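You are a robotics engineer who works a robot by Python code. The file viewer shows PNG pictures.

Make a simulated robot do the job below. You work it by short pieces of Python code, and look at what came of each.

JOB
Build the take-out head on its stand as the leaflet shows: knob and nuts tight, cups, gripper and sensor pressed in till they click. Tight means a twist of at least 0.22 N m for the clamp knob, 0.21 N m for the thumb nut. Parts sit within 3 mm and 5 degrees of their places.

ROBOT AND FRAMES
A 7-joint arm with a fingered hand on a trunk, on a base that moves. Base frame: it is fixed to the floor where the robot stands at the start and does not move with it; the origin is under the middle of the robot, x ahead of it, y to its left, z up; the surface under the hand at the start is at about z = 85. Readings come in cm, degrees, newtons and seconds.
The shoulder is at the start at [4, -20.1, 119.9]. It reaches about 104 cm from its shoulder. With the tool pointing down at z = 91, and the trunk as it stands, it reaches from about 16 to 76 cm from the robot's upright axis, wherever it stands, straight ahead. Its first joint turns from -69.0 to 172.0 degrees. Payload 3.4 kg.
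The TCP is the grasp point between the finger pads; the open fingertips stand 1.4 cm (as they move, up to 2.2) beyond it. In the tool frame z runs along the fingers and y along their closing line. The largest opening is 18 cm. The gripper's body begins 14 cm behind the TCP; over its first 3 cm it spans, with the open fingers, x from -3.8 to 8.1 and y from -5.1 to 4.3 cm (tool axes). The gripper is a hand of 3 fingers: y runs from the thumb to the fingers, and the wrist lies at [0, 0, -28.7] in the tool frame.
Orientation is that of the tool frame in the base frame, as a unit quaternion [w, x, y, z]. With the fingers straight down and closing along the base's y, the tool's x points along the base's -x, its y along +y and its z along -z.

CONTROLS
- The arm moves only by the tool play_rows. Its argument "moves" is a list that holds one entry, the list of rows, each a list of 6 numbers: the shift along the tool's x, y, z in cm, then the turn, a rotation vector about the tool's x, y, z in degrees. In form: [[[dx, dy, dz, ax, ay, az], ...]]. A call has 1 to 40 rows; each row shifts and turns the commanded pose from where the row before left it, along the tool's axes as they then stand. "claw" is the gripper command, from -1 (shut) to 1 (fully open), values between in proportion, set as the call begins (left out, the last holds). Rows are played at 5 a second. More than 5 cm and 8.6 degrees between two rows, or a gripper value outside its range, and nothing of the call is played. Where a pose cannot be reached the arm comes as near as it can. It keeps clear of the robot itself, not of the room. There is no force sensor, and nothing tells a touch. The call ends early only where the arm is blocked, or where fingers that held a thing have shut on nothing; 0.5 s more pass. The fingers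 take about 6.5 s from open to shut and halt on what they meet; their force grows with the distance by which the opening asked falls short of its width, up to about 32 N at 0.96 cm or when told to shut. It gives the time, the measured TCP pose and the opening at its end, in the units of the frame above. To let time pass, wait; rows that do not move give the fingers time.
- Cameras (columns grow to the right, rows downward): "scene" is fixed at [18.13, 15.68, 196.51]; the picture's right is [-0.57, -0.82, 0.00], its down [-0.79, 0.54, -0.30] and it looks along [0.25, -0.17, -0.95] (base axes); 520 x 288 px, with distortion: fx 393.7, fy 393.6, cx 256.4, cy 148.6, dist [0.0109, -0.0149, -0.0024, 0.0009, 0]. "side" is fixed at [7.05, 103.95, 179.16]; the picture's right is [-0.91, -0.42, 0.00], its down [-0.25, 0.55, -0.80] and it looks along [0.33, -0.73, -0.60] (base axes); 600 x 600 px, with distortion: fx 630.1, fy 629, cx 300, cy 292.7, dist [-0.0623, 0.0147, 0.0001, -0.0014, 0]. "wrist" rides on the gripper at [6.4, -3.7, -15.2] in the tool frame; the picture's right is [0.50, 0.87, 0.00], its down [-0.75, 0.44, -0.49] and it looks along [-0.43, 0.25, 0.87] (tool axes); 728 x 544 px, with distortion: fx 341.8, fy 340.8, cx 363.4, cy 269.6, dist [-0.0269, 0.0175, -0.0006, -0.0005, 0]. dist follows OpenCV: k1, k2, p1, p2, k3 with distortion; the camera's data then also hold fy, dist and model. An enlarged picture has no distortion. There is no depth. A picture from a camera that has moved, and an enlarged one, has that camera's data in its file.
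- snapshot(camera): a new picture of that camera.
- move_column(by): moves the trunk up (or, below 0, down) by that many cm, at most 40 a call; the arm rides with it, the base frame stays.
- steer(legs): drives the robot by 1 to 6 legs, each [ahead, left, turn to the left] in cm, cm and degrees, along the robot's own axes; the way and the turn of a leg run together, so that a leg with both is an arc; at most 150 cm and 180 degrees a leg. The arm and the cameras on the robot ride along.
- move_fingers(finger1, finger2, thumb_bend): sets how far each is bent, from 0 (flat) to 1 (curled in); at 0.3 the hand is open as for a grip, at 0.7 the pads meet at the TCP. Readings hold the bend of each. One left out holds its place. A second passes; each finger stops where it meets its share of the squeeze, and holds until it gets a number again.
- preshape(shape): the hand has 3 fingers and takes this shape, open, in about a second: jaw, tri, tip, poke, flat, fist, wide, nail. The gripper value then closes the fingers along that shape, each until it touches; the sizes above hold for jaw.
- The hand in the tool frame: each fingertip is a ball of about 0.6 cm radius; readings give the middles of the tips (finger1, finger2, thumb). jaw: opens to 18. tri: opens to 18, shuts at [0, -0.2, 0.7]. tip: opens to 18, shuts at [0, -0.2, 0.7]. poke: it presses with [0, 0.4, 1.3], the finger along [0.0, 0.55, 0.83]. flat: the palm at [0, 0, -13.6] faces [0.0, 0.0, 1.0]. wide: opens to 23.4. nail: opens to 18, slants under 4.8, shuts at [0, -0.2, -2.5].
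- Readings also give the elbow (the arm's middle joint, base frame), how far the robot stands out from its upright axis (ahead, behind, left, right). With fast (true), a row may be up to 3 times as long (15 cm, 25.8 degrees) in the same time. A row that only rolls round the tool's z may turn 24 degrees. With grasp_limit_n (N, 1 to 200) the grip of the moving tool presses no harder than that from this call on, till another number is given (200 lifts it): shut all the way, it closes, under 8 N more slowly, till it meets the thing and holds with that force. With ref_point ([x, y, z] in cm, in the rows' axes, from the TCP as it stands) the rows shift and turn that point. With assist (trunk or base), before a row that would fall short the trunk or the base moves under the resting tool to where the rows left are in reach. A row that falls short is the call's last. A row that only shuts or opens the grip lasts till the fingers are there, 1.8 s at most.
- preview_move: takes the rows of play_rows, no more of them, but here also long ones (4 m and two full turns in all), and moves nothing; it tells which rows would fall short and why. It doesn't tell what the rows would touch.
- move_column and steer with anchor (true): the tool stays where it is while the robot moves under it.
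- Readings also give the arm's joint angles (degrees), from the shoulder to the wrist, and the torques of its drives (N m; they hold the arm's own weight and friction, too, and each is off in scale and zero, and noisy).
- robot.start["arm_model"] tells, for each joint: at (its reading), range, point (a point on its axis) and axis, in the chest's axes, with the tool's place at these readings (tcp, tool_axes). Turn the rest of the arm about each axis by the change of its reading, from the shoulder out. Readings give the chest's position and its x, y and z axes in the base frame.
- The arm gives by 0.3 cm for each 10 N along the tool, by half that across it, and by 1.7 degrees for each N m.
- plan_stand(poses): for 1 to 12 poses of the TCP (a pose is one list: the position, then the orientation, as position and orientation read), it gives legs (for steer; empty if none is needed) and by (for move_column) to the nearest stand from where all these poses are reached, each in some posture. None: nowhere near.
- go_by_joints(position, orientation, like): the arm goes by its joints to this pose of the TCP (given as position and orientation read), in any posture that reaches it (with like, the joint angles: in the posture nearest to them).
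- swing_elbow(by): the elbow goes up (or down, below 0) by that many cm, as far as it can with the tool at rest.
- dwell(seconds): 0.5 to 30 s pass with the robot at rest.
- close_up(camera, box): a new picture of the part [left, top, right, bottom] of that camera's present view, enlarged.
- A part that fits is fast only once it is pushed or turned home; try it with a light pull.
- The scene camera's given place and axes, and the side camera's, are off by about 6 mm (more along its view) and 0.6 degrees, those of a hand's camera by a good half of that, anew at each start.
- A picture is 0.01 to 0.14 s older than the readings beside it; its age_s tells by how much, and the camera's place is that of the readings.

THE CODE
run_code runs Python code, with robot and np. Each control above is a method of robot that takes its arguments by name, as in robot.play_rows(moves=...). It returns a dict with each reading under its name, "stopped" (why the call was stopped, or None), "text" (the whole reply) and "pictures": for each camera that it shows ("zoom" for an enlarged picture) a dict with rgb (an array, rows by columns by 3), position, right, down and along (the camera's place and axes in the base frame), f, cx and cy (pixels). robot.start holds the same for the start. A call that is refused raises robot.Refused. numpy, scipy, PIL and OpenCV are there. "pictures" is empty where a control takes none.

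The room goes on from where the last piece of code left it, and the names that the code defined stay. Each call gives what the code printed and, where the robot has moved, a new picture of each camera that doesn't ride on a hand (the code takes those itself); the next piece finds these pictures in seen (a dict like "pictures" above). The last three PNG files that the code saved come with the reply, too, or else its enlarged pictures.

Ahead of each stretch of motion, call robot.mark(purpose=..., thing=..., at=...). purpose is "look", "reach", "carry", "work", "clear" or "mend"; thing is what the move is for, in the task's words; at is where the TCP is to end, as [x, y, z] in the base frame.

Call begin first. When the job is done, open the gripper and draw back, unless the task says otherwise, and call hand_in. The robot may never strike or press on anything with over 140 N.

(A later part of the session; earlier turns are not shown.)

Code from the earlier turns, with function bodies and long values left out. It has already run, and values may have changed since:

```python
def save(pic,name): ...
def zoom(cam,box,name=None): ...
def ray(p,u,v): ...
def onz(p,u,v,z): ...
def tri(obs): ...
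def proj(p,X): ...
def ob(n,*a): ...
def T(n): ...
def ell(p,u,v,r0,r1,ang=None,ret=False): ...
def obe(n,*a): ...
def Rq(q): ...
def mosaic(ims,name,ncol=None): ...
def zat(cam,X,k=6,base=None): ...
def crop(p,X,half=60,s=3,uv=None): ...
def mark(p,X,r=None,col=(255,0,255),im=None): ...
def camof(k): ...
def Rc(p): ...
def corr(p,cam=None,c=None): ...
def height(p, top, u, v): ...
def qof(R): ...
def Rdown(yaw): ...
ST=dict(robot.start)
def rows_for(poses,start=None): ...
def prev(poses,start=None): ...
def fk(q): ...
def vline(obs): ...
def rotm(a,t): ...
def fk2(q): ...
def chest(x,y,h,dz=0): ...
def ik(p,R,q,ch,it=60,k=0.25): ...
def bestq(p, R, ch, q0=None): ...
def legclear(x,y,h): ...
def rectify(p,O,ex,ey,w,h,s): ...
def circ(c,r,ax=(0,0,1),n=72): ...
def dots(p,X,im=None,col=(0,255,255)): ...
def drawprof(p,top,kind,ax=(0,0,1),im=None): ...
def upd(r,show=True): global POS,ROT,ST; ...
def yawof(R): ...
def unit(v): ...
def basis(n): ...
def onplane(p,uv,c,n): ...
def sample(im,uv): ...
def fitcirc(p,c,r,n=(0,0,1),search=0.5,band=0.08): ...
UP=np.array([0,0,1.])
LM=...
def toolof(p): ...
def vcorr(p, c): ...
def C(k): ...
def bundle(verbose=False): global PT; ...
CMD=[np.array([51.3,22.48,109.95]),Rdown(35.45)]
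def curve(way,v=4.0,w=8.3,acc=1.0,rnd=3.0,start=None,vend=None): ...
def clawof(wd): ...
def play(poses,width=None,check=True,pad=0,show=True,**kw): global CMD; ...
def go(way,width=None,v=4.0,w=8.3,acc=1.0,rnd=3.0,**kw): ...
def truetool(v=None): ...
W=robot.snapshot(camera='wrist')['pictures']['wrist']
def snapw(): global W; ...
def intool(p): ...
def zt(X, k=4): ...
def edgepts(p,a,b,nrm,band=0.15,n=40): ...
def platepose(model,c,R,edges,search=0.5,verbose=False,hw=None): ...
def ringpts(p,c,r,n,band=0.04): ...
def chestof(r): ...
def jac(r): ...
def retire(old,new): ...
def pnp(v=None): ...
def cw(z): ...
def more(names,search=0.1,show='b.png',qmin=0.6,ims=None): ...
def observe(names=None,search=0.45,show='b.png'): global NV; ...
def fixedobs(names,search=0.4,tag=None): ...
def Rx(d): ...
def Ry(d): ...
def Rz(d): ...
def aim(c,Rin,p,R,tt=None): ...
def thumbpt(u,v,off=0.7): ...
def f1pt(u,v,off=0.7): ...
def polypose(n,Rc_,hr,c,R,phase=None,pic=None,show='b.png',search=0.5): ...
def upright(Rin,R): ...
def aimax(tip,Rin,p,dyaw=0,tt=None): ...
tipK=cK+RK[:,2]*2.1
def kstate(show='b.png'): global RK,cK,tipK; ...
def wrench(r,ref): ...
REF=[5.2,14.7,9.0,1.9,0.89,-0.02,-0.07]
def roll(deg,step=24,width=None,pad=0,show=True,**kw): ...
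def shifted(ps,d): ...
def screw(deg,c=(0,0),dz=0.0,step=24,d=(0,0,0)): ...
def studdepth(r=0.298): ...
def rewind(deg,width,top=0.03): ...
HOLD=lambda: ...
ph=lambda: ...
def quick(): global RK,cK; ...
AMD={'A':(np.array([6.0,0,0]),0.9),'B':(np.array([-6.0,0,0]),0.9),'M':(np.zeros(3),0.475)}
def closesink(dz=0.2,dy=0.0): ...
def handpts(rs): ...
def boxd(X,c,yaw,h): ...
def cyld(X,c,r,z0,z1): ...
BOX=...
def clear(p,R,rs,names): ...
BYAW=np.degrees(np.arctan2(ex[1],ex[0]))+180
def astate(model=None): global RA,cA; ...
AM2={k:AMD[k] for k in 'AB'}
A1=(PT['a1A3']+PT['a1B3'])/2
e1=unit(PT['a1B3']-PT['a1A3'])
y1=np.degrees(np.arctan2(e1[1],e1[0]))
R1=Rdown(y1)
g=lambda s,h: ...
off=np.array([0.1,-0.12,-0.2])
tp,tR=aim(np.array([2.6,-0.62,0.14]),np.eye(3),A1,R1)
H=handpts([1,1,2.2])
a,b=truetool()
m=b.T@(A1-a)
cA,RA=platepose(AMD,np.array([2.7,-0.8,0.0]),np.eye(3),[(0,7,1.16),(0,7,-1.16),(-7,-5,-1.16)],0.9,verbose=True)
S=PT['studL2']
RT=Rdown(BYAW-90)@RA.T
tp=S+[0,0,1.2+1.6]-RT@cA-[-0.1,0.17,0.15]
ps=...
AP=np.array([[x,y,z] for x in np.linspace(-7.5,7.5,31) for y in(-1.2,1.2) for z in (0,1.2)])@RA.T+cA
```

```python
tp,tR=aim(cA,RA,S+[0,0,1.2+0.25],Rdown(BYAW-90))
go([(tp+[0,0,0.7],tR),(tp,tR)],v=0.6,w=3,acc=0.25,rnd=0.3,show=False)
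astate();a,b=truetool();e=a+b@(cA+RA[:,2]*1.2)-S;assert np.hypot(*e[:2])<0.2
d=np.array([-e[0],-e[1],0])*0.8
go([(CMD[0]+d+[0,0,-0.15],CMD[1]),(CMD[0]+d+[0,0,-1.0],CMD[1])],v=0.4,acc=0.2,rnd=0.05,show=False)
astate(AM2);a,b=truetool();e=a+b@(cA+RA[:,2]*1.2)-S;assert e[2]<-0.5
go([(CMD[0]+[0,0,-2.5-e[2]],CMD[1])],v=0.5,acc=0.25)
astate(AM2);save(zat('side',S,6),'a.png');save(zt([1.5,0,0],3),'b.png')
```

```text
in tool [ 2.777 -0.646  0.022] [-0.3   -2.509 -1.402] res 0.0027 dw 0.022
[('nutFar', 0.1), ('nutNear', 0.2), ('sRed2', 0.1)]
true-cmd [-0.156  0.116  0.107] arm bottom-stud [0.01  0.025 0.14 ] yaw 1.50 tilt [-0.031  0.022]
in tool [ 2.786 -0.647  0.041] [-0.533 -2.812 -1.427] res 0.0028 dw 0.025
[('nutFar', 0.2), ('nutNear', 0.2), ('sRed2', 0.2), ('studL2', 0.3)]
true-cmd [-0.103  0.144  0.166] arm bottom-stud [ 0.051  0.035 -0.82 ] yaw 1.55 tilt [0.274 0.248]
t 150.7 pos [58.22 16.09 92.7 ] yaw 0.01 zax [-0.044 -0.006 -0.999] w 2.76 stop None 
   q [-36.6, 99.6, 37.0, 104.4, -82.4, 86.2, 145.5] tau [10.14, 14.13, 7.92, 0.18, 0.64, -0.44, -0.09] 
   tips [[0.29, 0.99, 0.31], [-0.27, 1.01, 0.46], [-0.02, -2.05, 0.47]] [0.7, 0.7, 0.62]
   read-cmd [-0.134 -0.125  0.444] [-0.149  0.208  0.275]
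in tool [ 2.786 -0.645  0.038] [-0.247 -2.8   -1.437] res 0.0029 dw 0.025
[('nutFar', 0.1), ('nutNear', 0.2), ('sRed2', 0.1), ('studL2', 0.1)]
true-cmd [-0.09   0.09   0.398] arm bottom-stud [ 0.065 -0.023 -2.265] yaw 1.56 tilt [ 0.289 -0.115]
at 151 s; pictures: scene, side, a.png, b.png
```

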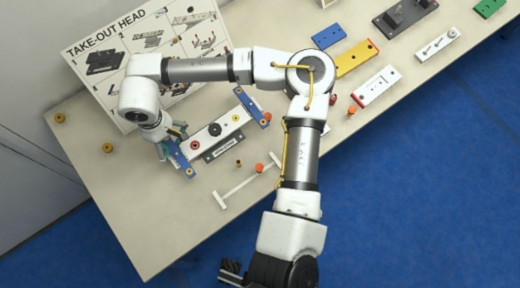

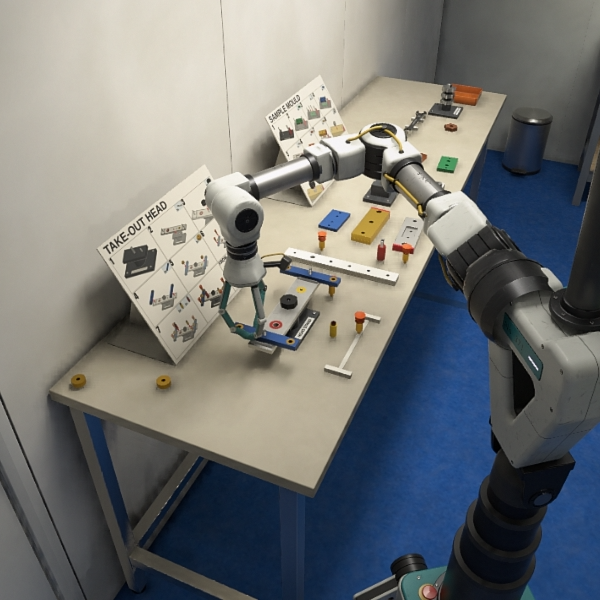

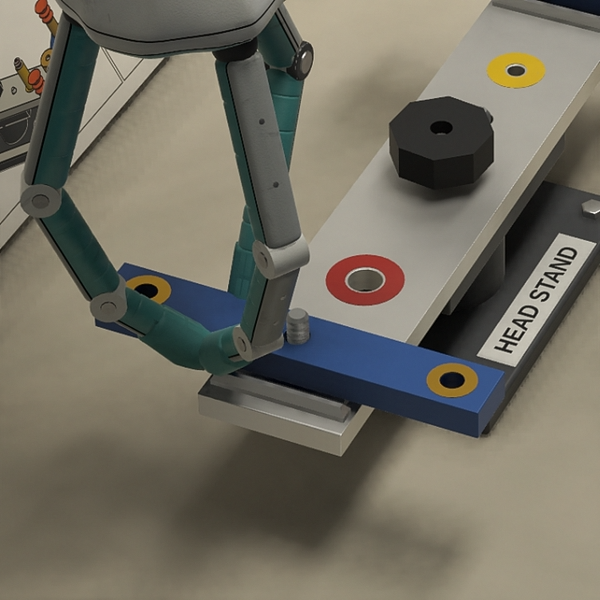

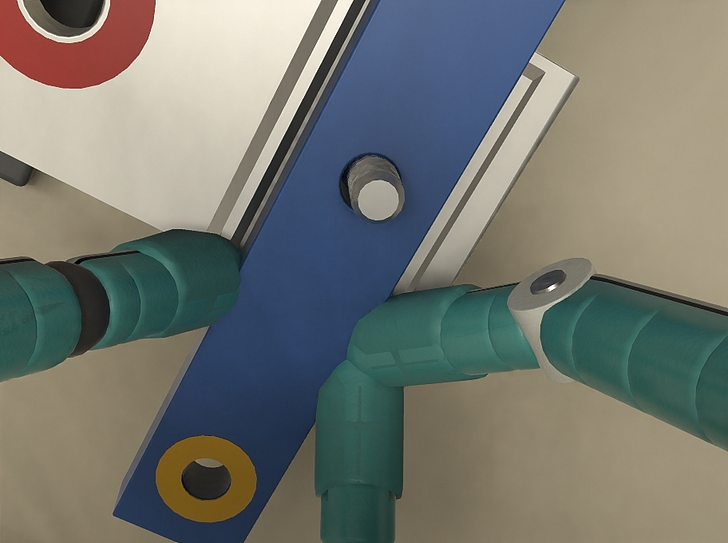

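```python
robot.mark(purpose='clear',thing='cross arm',at=list(map(float,CMD[0]+[0,0,5])))
play([(CMD[0]+[-0.03*min(i,2),0,0.15+0.065*i],CMD[1]) for i in range(1,7)],4.8,show=False)
cA=cA+[0,0,0.7];astate(AM2)
a,b=truetool();assert (a+b@cA)[2]<92.42
PT['lB']=a+b@(cA+RA[:,0]*6);PT['lA']=a+b@(cA-RA[:,0]*6);LM['lA']=(.9,UP);LM['lB']=(.9,UP);more(['lA','lB'],0.1,None)
N=PT['nutNear'];robot.mark(purpose='reach',thing='thumb nut',at=list(map(float,N+[0,0,.1])))
ps=curve([(CMD[0]+[0,0,4.5],Rdown(3)),(np.array([64,27,98]),Rdown(110)),(N+[-0.5,0,9],Rdown(205)),(N+[0.1,-0.1,3],Rdown(220))],v=3,w=15,acc=0.8,rnd=2);print(len(ps))
play(ps,fast=True)
observe();save(W,'a.png');a,b=truetool();print(b.T@(N-a));save(zt(b.T@(N-a),6),'c.png')
```

```text
in tool [ 2.743 -0.684  0.705] [-0.32  -2.804 -0.812] res 0.0032 dw 0.025
[('nutFar', 0.2), ('nutNear', 0.1), ('sRed2', 0.4), ('studL2', 0.3)]
true-cmd [-0.052  0.147  0.087] arm bottom-stud [ 0.056 -0.007 -2.702] yaw 0.94 tilt [ 0.24  -0.014]
  lA [0.002 0.009 0.   ] 0.899 1.0
  lB [0.001 0.    0.   ] 0.9 1.0
20
t 156.6 pos [71.09 31.34 90.02] yaw -139.87 zax [-0.002 -0.001 -1.   ] w 4.89 stop None 
   q [-58.0, 132.1, 38.3, 73.1, -62.0, 68.8, -83.3] tau [22.65, 7.16, 7.26, -2.33, 0.79, 0.03, -0.07] 
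   tips [[2.58, 1.49, 0.75], [-2.61, 1.61, 0.69], [0.03, -3.01, 0.64]] [0.6, 0.59, 0.59]
   read-cmd [-0.129 -0.018  0.3  ] [-0.039  0.108  0.133]
  sRed2 [0.058 0.055 0.   ] 1.463 0.99
  lA [0.058 0.069 0.   ] 0.897 1.0
  nutNear [0.021 0.066 0.   ] 0.431 1.0
  studL2 [-0.007 -0.002  0.   ] 0.3 0.86
pnp (array([-0.043, -0.071,  0.005, -0.003, -0.03 , -0.049]), [('nutNear', 0.2), ('sRed2', 0.1), ('studL2', 0.3)])
true-cmd [-0.035  0.13   0.201] [-0.01   0.079  0.203]
[-0.065 -0.017  3.201]
at 157 s; pictures: scene, side, b.png, a.png, c.png
```

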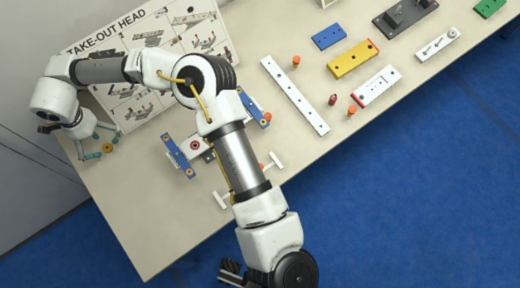

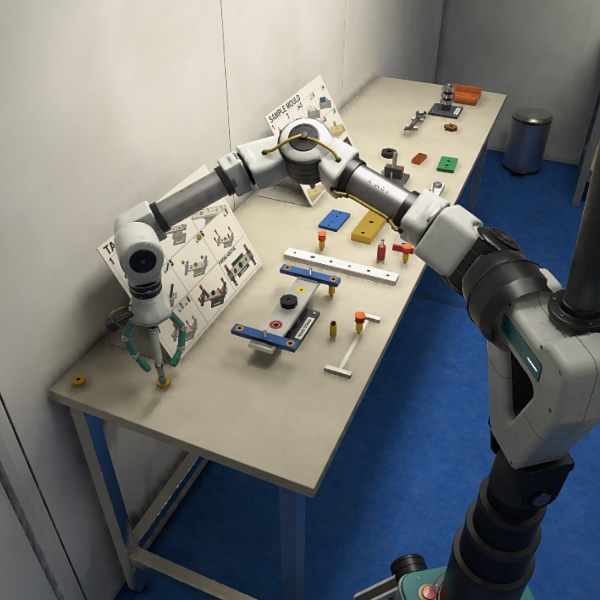

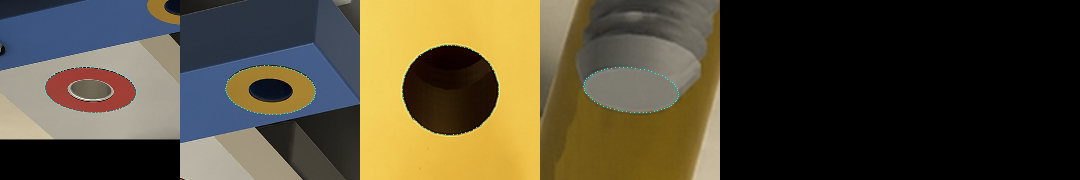

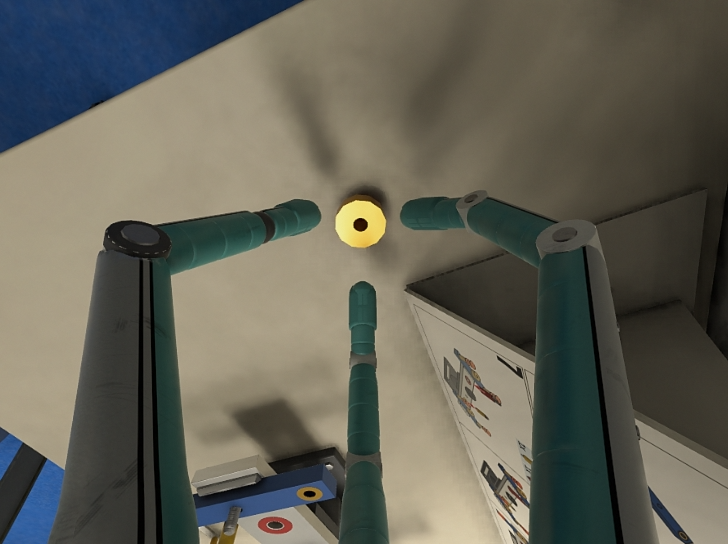

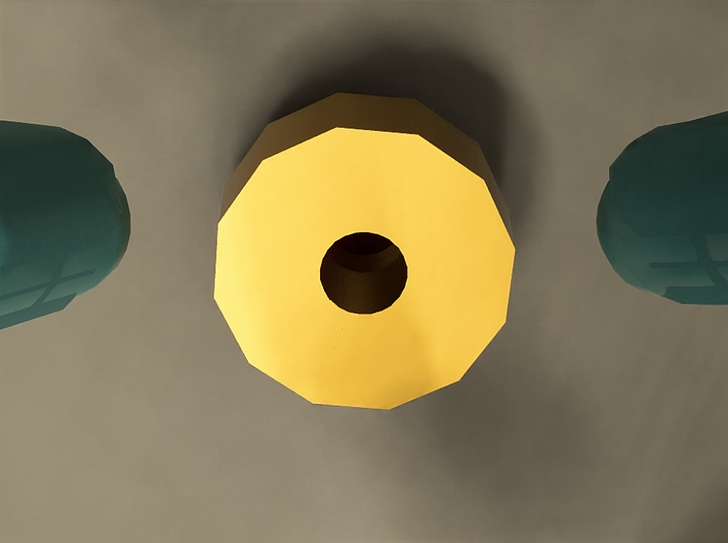

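```python
m=b.T@(N-a);NS,RC,HK=12,1.5,1.6
cK,RK=polypose(NS,RC,.433,m,np.eye(3));print(m,np.degrees((b.T@-UP)[:2]))
assert abs(cK[2]-m[2])<0.3
dph=(ph()-15+15)%30-15;print(dph)
tp,tR=aim(np.array([0,0,0.02]),np.eye(3),N,Rdown(yawof(b)-dph))
go([(tp+[0,0,1.5],tR),(tp,tR)],v=1.2,w=6,acc=0.4,rnd=0.7,show=False)
snapw();cK,RK=polypose(NS,RC,.433,np.zeros(3),Rz(15));assert np.abs(cK).max()<0.25
play(HOLD(),0,pad=1);LM.pop('nutNear')
snapw();cK,RK=polypose(NS,RC,.433,cK,RK,show='c.png')
S=PT['studR2'];robot.mark(purpose='carry',thing='thumb nut',at=list(map(float,S+[0,0,.5])))
Rk=Rdown(268);tp=S+[0,0,HK+1.0]-[0,0.15,0.15]
go([(CMD[0]+[-0.5,0,12],CMD[1]),(np.array([59,15,100]),Rdown(240)),(tp+[0.2,1.5,2.5],Rk),(tp,Rk)],v=4,acc=0.8,rnd=3)
kstate();save(W,'a.png')
```

```text
poly [-0.042 -0.028  3.142] axis [0.12  0.021] phase -9.3 inl 1.0
[-0.065 -0.017  3.201] [0.067 0.043]
5.717320376619277
poly [ 0.131  0.144 -0.147] axis [ 0.009 -0.223] phase 15.1 inl 1.0
t 160.4 pos [70.93 31.25 86.66] yaw -145.20 zax [-0.    -0.006 -1.   ] w 2.87 stop None 
   q [-60.4, 132.8, 36.8, 73.4, -62.0, 65.0, -77.3] tau [23.24, 5.97, 7.52, -2.54, 0.8, 0.0, -0.07] 
   tips [[1.6, 1.08, 0.58], [-1.49, 0.92, 0.6], [0.08, -1.59, 0.56]] [0.64, 0.65, 0.64]
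   read-cmd [-0.225 -0.078  0.12 ] [-0.372  0.087  0.521]
poly [ 0.118  0.173 -0.209] axis [-0.038 -2.729] phase 15.2 inl 0.99
t 164.7 pos [56.21 -9.4  96.41] yaw -91.78 zax [-0.006  0.    -1.   ] w 2.82 stop None 
   q [-50.5, 65.0, 79.5, 101.4, -101.0, 114.4, -157.3] tau [1.0, 12.75, 8.31, 3.09, 0.72, 0.02, -0.07] 
   tips [[1.71, 0.86, 0.6], [-1.49, 0.92, 0.6], [-0.03, -1.63, 0.62]] [0.65, 0.65, 0.64]
   read-cmd [0.149 0.067 0.137] [0.006 0.324 0.217]
poly [ 0.105  0.112 -0.183] axis [-0.12 -1.81] phase 15.0 inl 0.99
true-cmd [0.101 0.29  0.14 ] bottom-stud [0.16  0.241 1.174] tilt [-2.052 -0.032] az 73.3
at 165 s; pictures: scene, side, c.png, b.png, a.png
```

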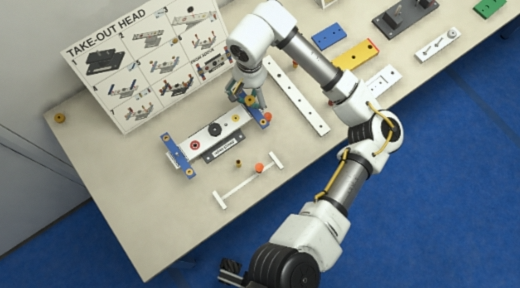

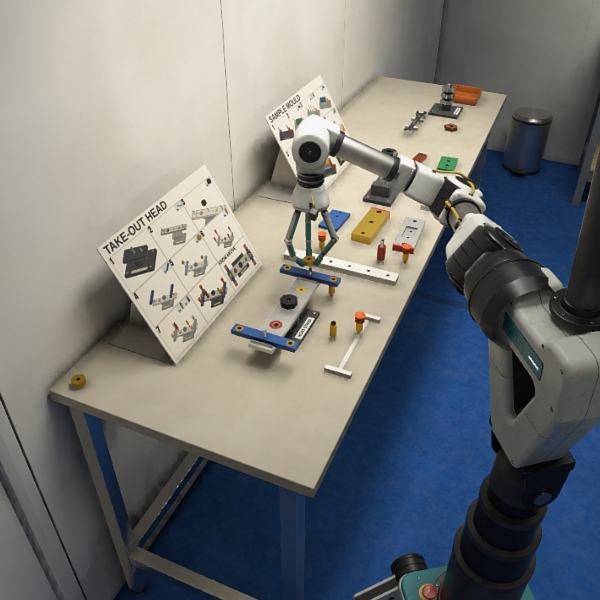

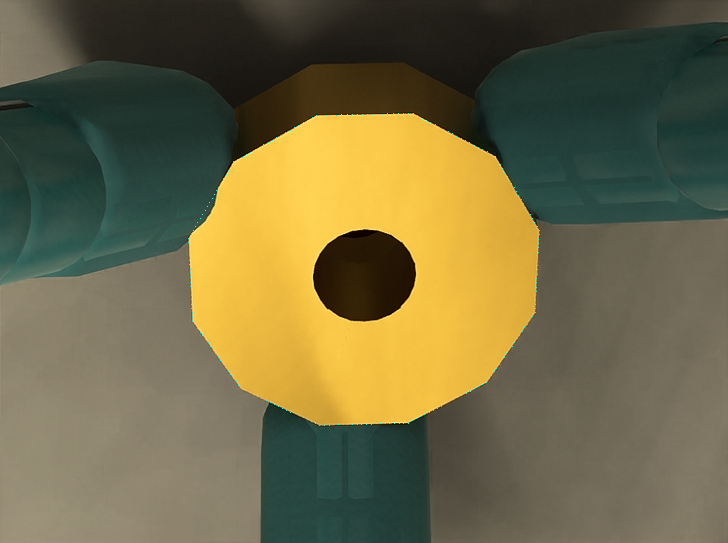

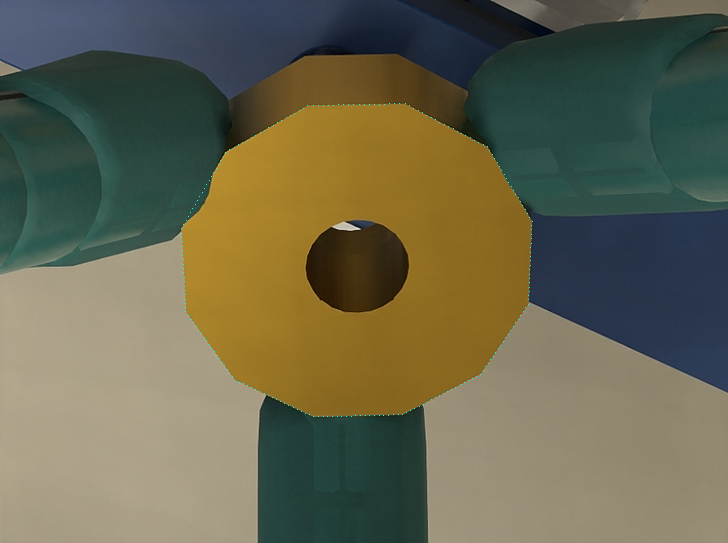

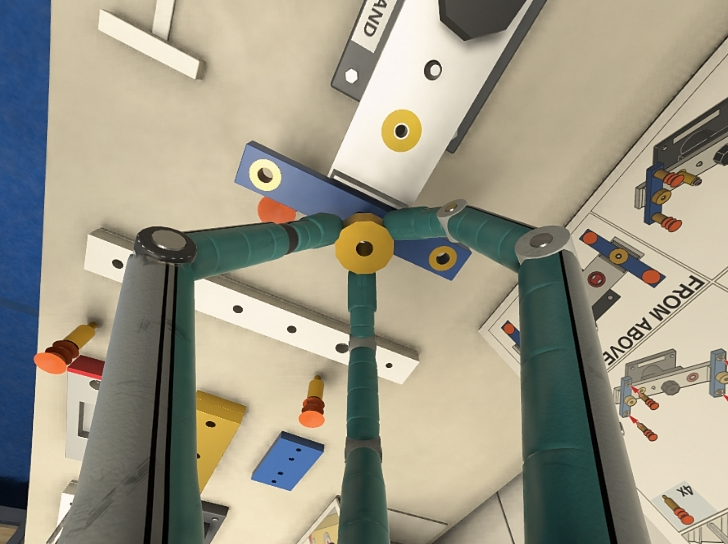

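```python
def seton():
    global REF
    tp,tR=aimax(tipK,RK,S+[0,0,0.2]);go([(tp+[0,0,0.4],tR),(tp,tR)],v=0.5,w=3,acc=0.25,rnd=0.2,show=False)
    kstate();REF=list(ST['joint torques']);a,b=truetool();assert np.hypot(*(a+b@tipK-S)[:2])<0.25
    tp,tR=aimax(tipK,RK,S+[0,0,0.08]);play([(tp,tR)]+[(tp-[0,0,0.17*i],tR) for i in range(1,5)],show=False)
    kstate();a,b=truetool();e=a+b@tipK-S;print(wrench(ST,REF));assert e[2]<-0.4
    return e
e=seton()
a,b=truetool();tR=CMD[1]@b.T@upright(np.eye(3),b);F=wrench(ST,REF)
go([(CMD[0]+[-0.015*F[0],-0.015*F[1],-1.3-e[2]],tR)],v=0.25,w=1,acc=0.2)
kstate();print(wrench(ST,REF),studdepth())
```

```text
poly [ 0.126  0.077 -0.191] axis [-0.407 -1.34 ] phase 14.3 inl 0.97
true-cmd [0.081 0.18  0.097] bottom-stud [-0.034 -0.097  0.164] tilt [ 0.761 -0.291] az 73.9
poly [ 0.081  0.043 -0.176] axis [-0.376 -0.531] phase 16.4 inl 0.98
true-cmd [0.059 0.242 0.054] bottom-stud [-0.038  0.01  -0.66 ] tilt [ 0.675 -0.334] az 71.8
[ 0.633 -0.168 -0.813]
t 168.9 pos [55.92 -9.55 94.21] yaw -91.78 zax [ 0.001  0.004 -1.   ] w 2.8 stop None 
   q [-50.6, 63.1, 77.1, 102.2, -102.0, 111.5, -157.9] tau [0.47, 13.53, 8.0, 3.14, 1.44, -0.04, -0.06] 
   tips [[1.56, 0.82, 0.58], [-1.5, 0.77, 0.62], [0.06, -1.67, 0.65]] [0.65, 0.66, 0.64]
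   read-cmd [0.027 0.066 0.318] [-0.056 -0.012  0.219]
poly [ 0.11   0.022 -0.223] axis [-0.282  0.022] phase 13.7 inl 0.97
true-cmd [0.132 0.208 0.198] bottom-stud [-0.007  0.014 -1.11 ] tilt [ 0.095 -0.12 ] az 74.5
[-0.062  2.306 -1.679] 0.465
at 169 s; pictures: scene, side, b.png
```

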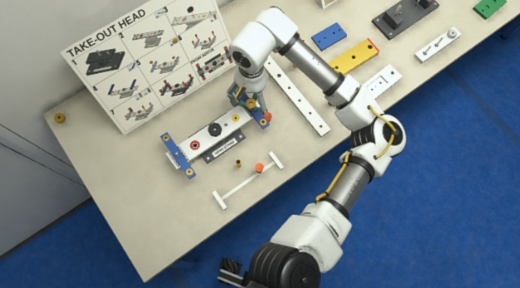

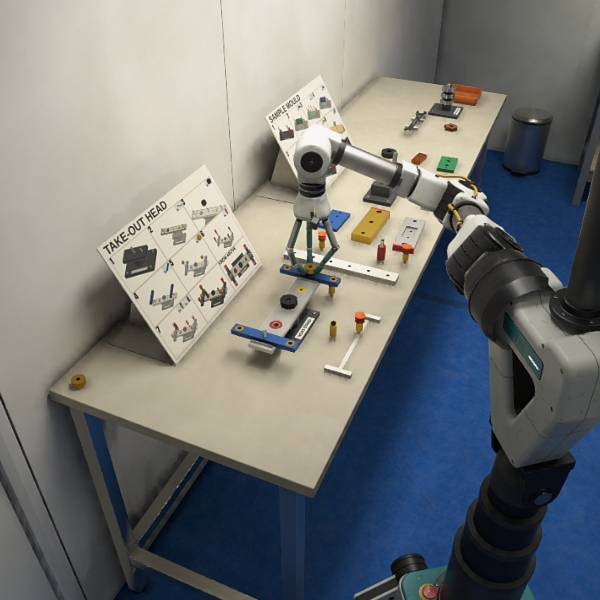

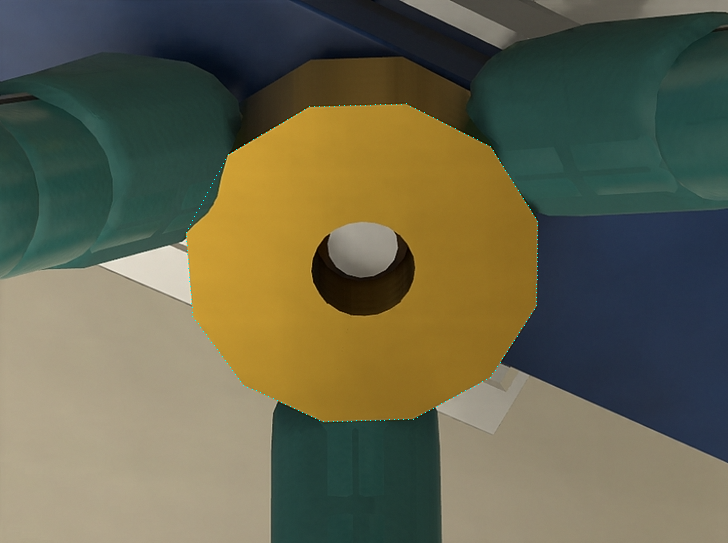

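```python
robot.mark(purpose='work',thing='thumb nut',at=list(map(float,S+[0,0,.1])))
def st(): kstate();d=studdepth();print('   J7',ST['joint angles'][6],'tau7',ST['joint torques'][6],'F',wrench(ST,REF),'depth',d);return d
play(screw(166-ST['joint angles'][6],cK*0.7,-0.15),fast=True,show=False);d=st()
assert d<0.41
rewind(330,4.3,0.2+(-0.05-cK[2]))
play(HOLD()+screw(330,dz=-0.17),0,fast=True,show=False);d=st()
```

```text
poly [ 0.103  0.04  -0.25 ] axis [-0.226  0.124] phase 13.8 inl 0.97
true-cmd [0.126 0.192 0.203] bottom-stud [-0.012  0.    -1.227] tilt [ 0.224 -0.112] az 110.5
   J7 165.4 tau7 -0.03 F [-1.945 -0.54  -1.979] depth 0.36
t 177.5 pos [55.91 -9.43 94.21] yaw -85.54 zax [-0.003  0.006 -1.   ] w 4.31 stop None 
   q [-58.4, 64.2, 80.8, 101.8, -98.8, 107.9, -163.3] tau [0.33, 10.82, 8.61, 2.42, 0.79, 0.03, -0.11] 
   tips [[2.48, 1.47, 0.67], [-2.44, 1.38, 0.72], [0.05, -2.74, 0.77]] [0.61, 0.61, 0.6]
   read-cmd [-0.007  0.075  0.068] [0.02  0.247 0.361]
poly [-0.012  0.099 -0.09 ] axis [-0.167 -0.262] phase 14.7 inl 0.79
true-cmd [0.035 0.149 0.027] bottom-stud [-0.022  0.004 -1.333] tilt [-0.062 -0.096] az 109.8
   J7 165.1 tau7 -0.05 F [0.255 1.264 1.387] depth 0.245
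at 182 s; pictures: scene, side, b.png
```

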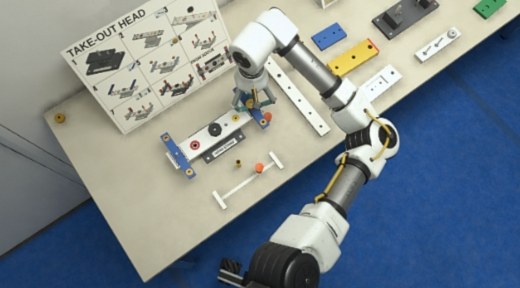

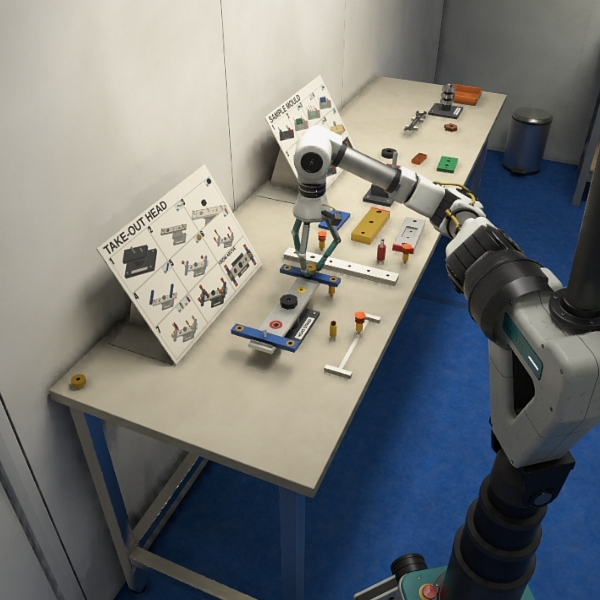

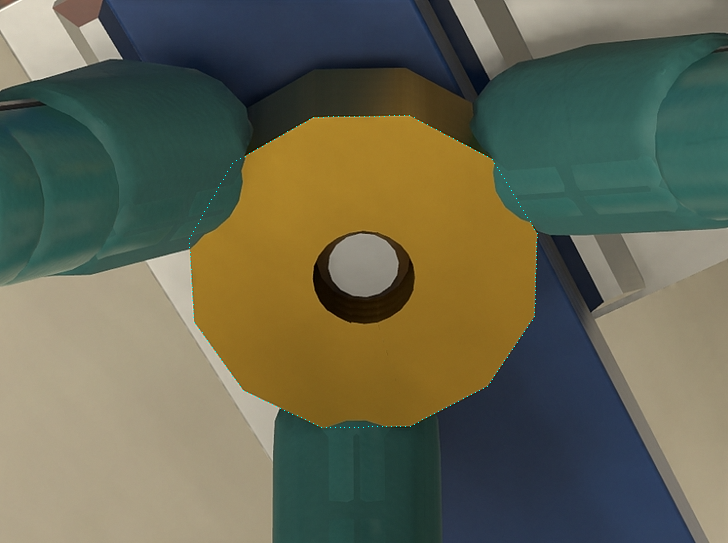

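```python
rewind(330,4.3,0.05)
play(HOLD()+screw(330,dz=-0.17),0,fast=True,show=False);d=st()
def tighten(first,back=270):
    rewind(back,4.3,0.05)
    play(HOLD()+screw(first,dz=-0.09),0,fast=True,show=False);quick()
    while ST['joint torques'][6]<0.1 and ST['joint angles'][6]<140:
        play(screw(24,dz=-0.008),fast=True,show=False);quick()
    for i in range(5):
        if ST['joint torques'][6]>=0.32 or ST['joint angles'][6]>158: break
        play(screw(10),fast=True,show=False);quick()
if ST['joint torques'][6]<0.1: tighten(100)
```

```text
t 187.2 pos [56.13 -9.36 94.07] yaw -85.79 zax [-0.003  0.003 -1.   ] w 4.42 stop None 
   q [-56.1, 64.1, 79.2, 101.7, -99.7, 108.7, -163.1] tau [0.92, 11.3, 8.47, 3.22, 0.82, 0.04, -0.06] 
   tips [[2.39, 1.42, 0.75], [-2.33, 1.48, 0.68], [-0.03, -2.75, 0.71]] [0.61, 0.6, 0.6]
   read-cmd [0.124 0.099 0.048] [-0.141  0.242  0.115]
poly [-0.108 -0.094 -0.195] axis [-0.492 -0.163] phase 15.0 inl 0.95
true-cmd [ 0.052  0.292 -0.074] bottom-stud [-0.018  0.003 -1.451] tilt [ 0.074 -0.089] az 109.5
   J7 165.3 tau7 -0.05 F [ 1.899 -0.464  2.223] depth 0.125
t 196.8 pos [55.99 -9.56 93.89] yaw -145.70 zax [-0.002  0.008 -1.   ] w 4.28 stop None 
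   q [-54.8, 63.6, 78.7, 101.8, -100.3, 109.1, -103.8] tau [-0.03, 11.82, 8.43, 2.75, 0.88, 0.12, -0.07] 
   tips [[2.39, 1.42, 0.67], [-2.46, 1.38, 0.73], [-0.01, -2.66, 0.71]] [0.6, 0.61, 0.61]
   read-cmd [ 0.001  0.041 -0.012] [0.14  0.208 0.201]
poly [-0.019  0.042 -0.181] axis [0.128 0.382] phase 14.7 inl 0.97
  J7 -4.7 tau7 0.04 tips az [30.3, 149.2, -90.0] depth 0.095
poly [ 0.015  0.03  -0.173] axis [0.059 0.05 ] phase 12.7 inl 0.94
  J7 19.7 tau7 0.01 tips az [27.3, 144.9, -90.0] depth 0.085
poly [ 0.04   0.049 -0.173] axis [ 0.091 -0.14 ] phase 8.5 inl 0.95
  J7 43.0 tau7 0.17 tips az [26.7, 143.8, -90.0] depth 0.085
poly [ 0.047  0.055 -0.164] axis [-0.018 -0.307] phase 7.3 inl 0.96
  J7 52.6 tau7 0.15 tips az [26.7, 143.8, -90.0] depth 0.08
poly [ 0.064  0.02  -0.169] axis [-0.195 -0.128] phase 5.4 inl 0.95
  J7 62.8 tau7 0.34 tips az [25.2, 143.8, -90.0] depth 0.075
at 204 s; pictures: scene, side, b.png
```

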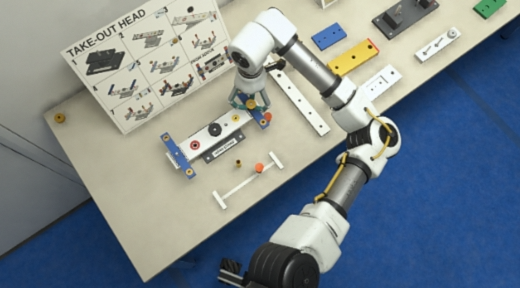

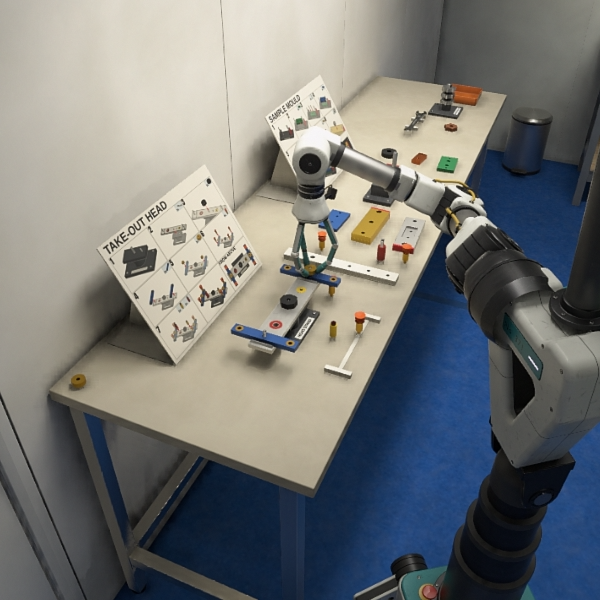

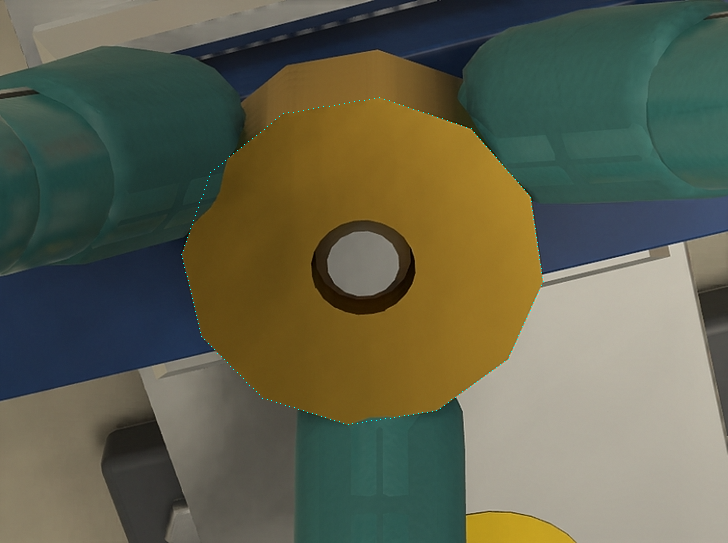

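```python
play(screw(10),fast=True,show=False);quick()
print('seam',vline([(C('sd_seam'),284,0),(C('sd_seam'),323,590),(C('w_seam'),194,97),(C('w_seam'),143,193)]))
print('floor line',onz(C('sc_wall'),0,250,0),onz(C('sc_wall'),190,127,0))
print('table back edge',onz(C('w_seam'),194,96,85.13),onz(C('sc_nuts'),38,51,85.13),onz(C('sc_nuts'),118,0,85.13),PT['nutFar'])
print(ST['robot x, y, heading'],ST['chest position'],ST['stands out'],ST['elbow'])
NF=PT['nutFar'];TF=Ry(-8)
for st in [(-1,26,62),(-1,26,70),(1,20,62),(2,17,65),(4,14,60),(3,15,70)]:
    ch=chest(*st);print(st,'leg',round(min(legclear(*(np.array([-1.1,26.2,35.5])*(1-t)+np.array(st)*t)) for t in np.linspace(0,1,21)),1))
    for n,p,R in [('nutF',NF,TF@Rdown(0)),('up',NF+[-1,0,8],TF@Rdown(0)),('studL',PT['studL2'],Rdown(0))]:
        q,e,m,j=bestq(p,R,ch);print('   ',n,q.round(0),'err',round(e,1),'margin',round(m),j)
```

```text
poly [ 0.074  0.012 -0.184] axis [-0.014 -0.221] phase 3.4 inl 0.97
  J7 72.8 tau7 0.48 tips az [25.2, 143.8, -90.0] depth 0.08
seam [ 94.725 -39.906]
floor line [ 91.494 118.49    0.   ] [92.365 62.621  0.   ]
table back edge [ 94.151 -39.945  85.13 ] [92.036 42.788 85.13 ] [92.342 37.549 85.13 ] [87.473 38.785 86.723]
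[-1.12, 26.16, 35.6] [1.19, 26.52, 119.97] [32.0, 28.6, 26.9, 73.3] [26.03, -23.54, 109.81]
(-1, 26, 62) leg 1.6
    nutF [-49. 123.  -5.  53. -35.  55.] err 0.0 margin 17 1
    up [-38. 117.   8.  54. -56.  68.] err 0.0 margin 28 1
    studL [ 86. 130. -83. 120. -85.  88.] err 0.0 margin 17 2
(-1, 26, 70) leg 1.6
    nutF [  33.   83.  -25.   53. -102.   84.] err 0.0 margin 31 6
    up [-10. 102.  -2.  57. -77.  77.] err 0.0 margin 38 6
    studL [ 97. 142. -86. 120. -89.  97.] err 0.0 margin 5 2
(1, 20, 62) leg 4.3
    nutF [-53. 128.  -2.  53. -33.  54.] err 0.0 margin 13 1
    up [-44. 123.  11.  54. -52.  67.] err 0.0 margin 22 1
    studL [ 78. 123. -78. 124. -83.  84.] err 0.0 margin 20 4
(2, 17, 65) leg 5.4
    nutF [-51. 126.  -1.  54. -35.  55.] err 0.0 margin 15 1
    up [-42. 121.  11.  55. -54.  68.] err 0.0 margin 24 1
    studL [ 79. 124. -78. 125. -83.  85.] err 0.0 margin 19 4
(4, 14, 60) leg 8.3
    nutF [-58. 135.   5.  52. -33.  55.] err 0.0 margin 8 1
    up [-51. 130.  17.  53. -50.  67.] err 0.0 margin 15 1
    studL [ 61. 113. -62. 127. -82.  80.] err 0.0 margin 17 4
(3, 15, 70) leg 5.0
    nutF [-45. 120.  -1.  57. -45.  56.] err 0.0 margin 21 1
    up [-34. 114.  10.  58. -63.  70.] err 0.0 margin 32 1
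    studL [ 84. 128. -81. 128. -85.  87.] err 0.0 margin 16 4
at 205 s; pictures: scene, side, b.png
```

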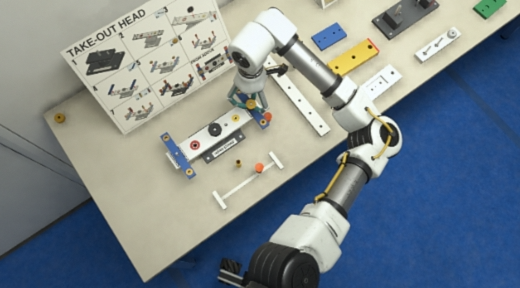

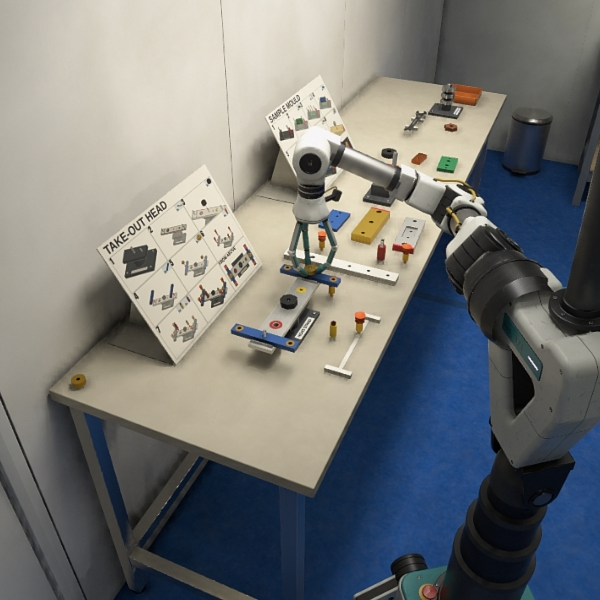

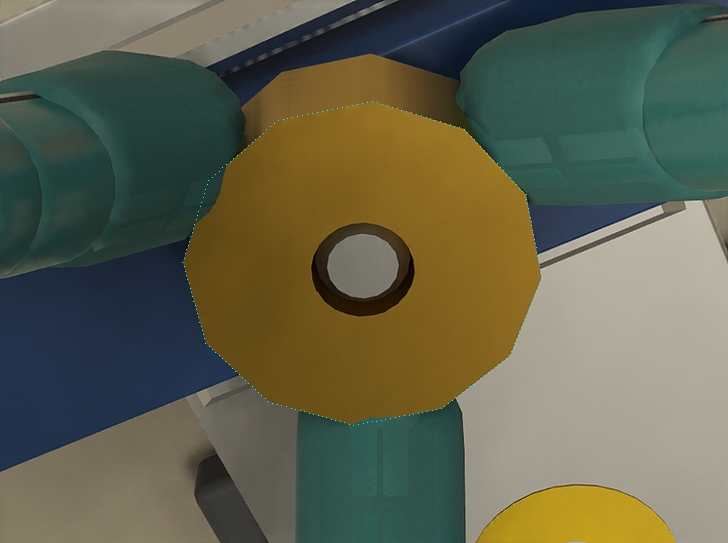

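```python
LM.pop('studR2');retire('rA','rA2');retire('rB','rB2')
robot.mark(purpose='clear',thing='thumb nut',at=list(map(float,CMD[0]+[0,3,7])))
play(HOLD()+curve([(CMD[0]+[0,0,3.5],Rz(5)@CMD[1]),(CMD[0]+[-1,5,7],Rz(60)@CMD[1])],v=2.5,acc=0.8,rnd=1.5),4.6)
observe();print(ST['elbow'])
def drive(x,y,h):
    global CMD
    x0,y0,h0=ST['robot x, y, heading'];th=h-h0;v=Rz(-(h0+th/2))@[x-x0,y-y0,0]/np.sinc(np.radians(th)/2/np.pi)
    a,b=truetool();dp=CMD[0]-a;dR=b.T@CMD[1]
    r=upd(robot.steer(legs=[[float(v[0]),float(v[1]),float(th)]]));print(r['robot x, y, heading'],r['elbow'])
    CMD=[POS+Rz(th)@dp,ROT@dR];observe();a,b=truetool();CMD=[a+Rz(th)@dp,b@dR]
robot.mark(purpose='reach',thing='thumb nut',at=list(map(float,NF+[0,0,.2])))
drive(1,20,62);save(W,'a.png')
```

```text
t 208.4 pos [ 55.    -4.57 100.84] yaw 96.32 zax [ 0.001  0.001 -1.   ] w 4.8 stop None 
   q [-57.1, 70.2, 86.4, 105.5, -93.6, 115.4, 24.3] tau [3.25, 10.75, 7.83, 2.03, 0.76, -0.03, -0.1] 
   tips [[2.66, 1.49, 0.72], [-2.48, 1.51, 0.72], [-0.01, -2.87, 0.67]] [0.6, 0.6, 0.59]
   read-cmd [0.011 0.031 0.044] [-0.127 -0.298  0.225]
  cupD [-0.015 -0.045  0.   ] 1.249 0.97
  cupC [-0.012 -0.007  0.   ] 1.249 0.94
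  sRed2 [-0.067 -0.077  0.   ] 1.451 1.0
  sYel2 [-0.05  -0.037  0.   ] 1.148 1.0
  bar5 [0.019 0.001 0.   ] 0.456 1.0
  bar6 [ 0.028 -0.009  0.   ] 0.456 1.0
  lB [-0.053 -0.083  0.   ] 0.904 0.97
  rA2 [-0.057 -0.031  0.   ] 0.897 1.0
  rB2 [-0.029 -0.011  0.   ] 0.897 1.0
  pin_top [-0.007  0.014  0.   ] 0.252 0.74
  studL2 [ 0.008 -0.017  0.   ] 0.298 0.74
pnp (array([ 0.047,  0.002,  0.075,  0.028, -0.02 , -0.11 ]), [('pin_top', 1.0), ('bar5', 0.5), ('bar6', 0.4), ('cupC', 0.4), ('cupD', 1.1), ('sRed2', 0.2), ('sYel2', 1.2), ('studL2', 0.6)])
true-cmd [0.093 0.154 0.122] [-0.136 -0.27   0.318]
[28.66, -23.66, 115.07]
t 210.6 pos [ 64.74  17.22 100.96] yaw 122.51 zax [-0.004  0.005 -1.   ] w 4.8 stop None 
   q [-57.0, 70.3, 86.3, 105.3, -93.4, 115.5, 24.4] tau [2.17, 11.09, 7.89, 1.31, 0.67, -0.09, -0.11] 
   tips [[2.66, 1.49, 0.72], [-2.48, 1.51, 0.72], [-0.01, -2.87, 0.67]] [0.6, 0.6, 0.59]
[1.11, 19.81, 61.6] [49.77, -11.47, 115.05]
  cupD [-0.049 -0.107  0.   ] 1.255 0.96
  sRed2 [-0.035 -0.103  0.   ] 1.457 0.62
  sYel2 [-0.014 -0.109  0.   ] 1.157 1.0
  lA [-0.02  -0.085  0.   ] 0.902 0.69
  lB [-0.101 -0.095  0.   ] 0.903 1.0
  pin_top [0.007 0.026 0.   ] 0.252 0.83
  studL2 [ 0.012 -0.004  0.   ] 0.299 1.0
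pnp (array([ 0.005,  0.101, -0.037, -0.084, -0.056, -0.021]), [('pin_top', 1.5), ('cupD', 0.6), ('sRed2', 0.6), ('sYel2', 0.9), ('studL2', 0.4), ('lA', 0.7), ('lB', 2.2)])
true-cmd [0.146 0.276 0.083] [-0.081 -0.411  0.327]
at 211 s; pictures: scene, side, b.png, a.png
```

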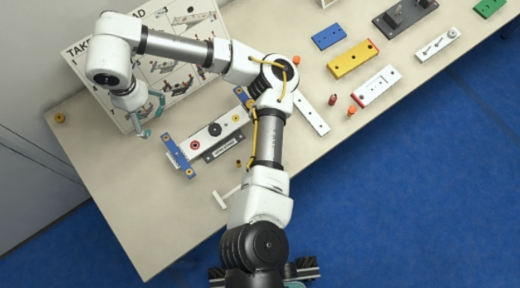

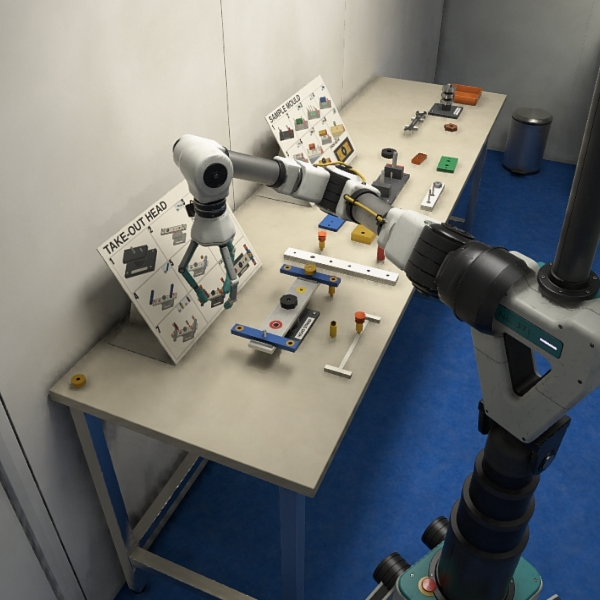

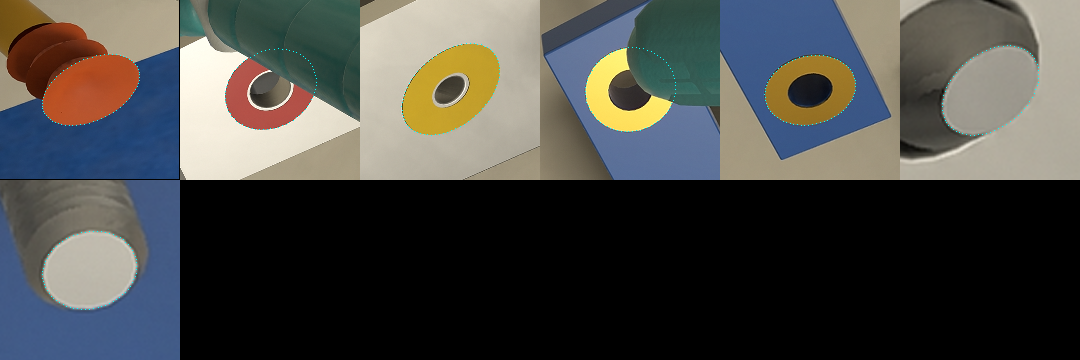

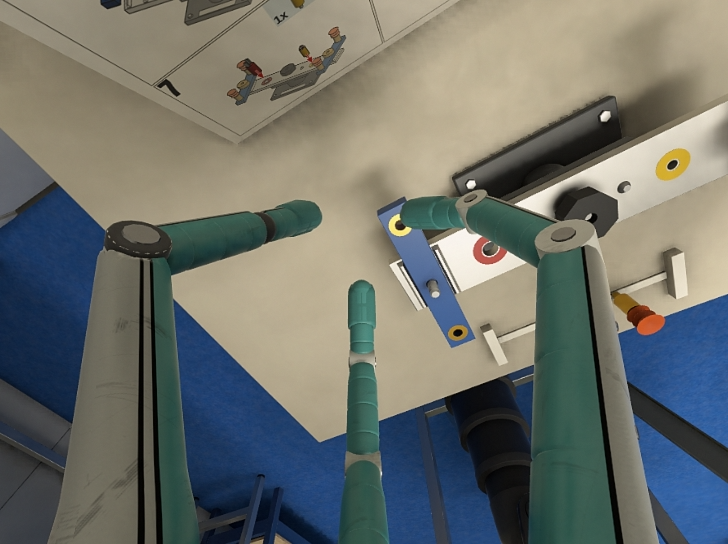

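```python
RF=Ry(-7)@Rdown(271.4)
ps=curve([(np.array([69,37,98]),Rdown(225)),(np.array([80,39,94]),RF),(np.array([86.3,38.7,90.0]),RF)],v=3.2,acc=0.7,rnd=3);print(len(ps))
play(ps);print(ST['elbow'])
observe(show=None);a,b=truetool();m=b.T@(NF-a);save(W,'a.png')
cK,RK=polypose(NS,RC,.433,m,b.T@Rdown(271.4));print(m,np.degrees((b.T@-UP)[:2]))
save(zat('side',NF+[-2,0,14],2.5),'c.png')
```

```text
25
t 216.7 pos [86.38 38.86 90.24] yaw -88.31 zax [ 0.124  0.007 -0.992] w 4.8 stop None 
   q [-55.7, 115.6, 34.2, 54.4, -68.0, 70.3, -138.1] tau [17.63, 11.13, 6.64, -2.87, 0.7, 0.12, -0.15] 
   tips [[2.66, 1.49, 0.72], [-2.48, 1.51, 0.72], [-0.01, -2.87, 0.67]] [0.6, 0.6, 0.59]
   read-cmd [0.08 0.16 0.24] [ 0.392 -0.132  0.329]
[58.35, 12.74, 126.99]
  nutFar [-0.054 -0.068  0.   ] 0.432 1.0
pnp (array([ 0.054,  0.066, -0.003,  0.005, -0.004,  0.002]), [('nutFar', 0.1)])
true-cmd [0.047 0.352 0.209] [ 0.275 -0.187  0.255]
poly [-0.289  0.662  3.551] axis [-0.154 -7.201] phase 10.9 inl 1.0
[-0.305  0.672  3.598] [-0.099 -7.173]
at 217 s; pictures: scene, side, a.png, b.png, c.png
```

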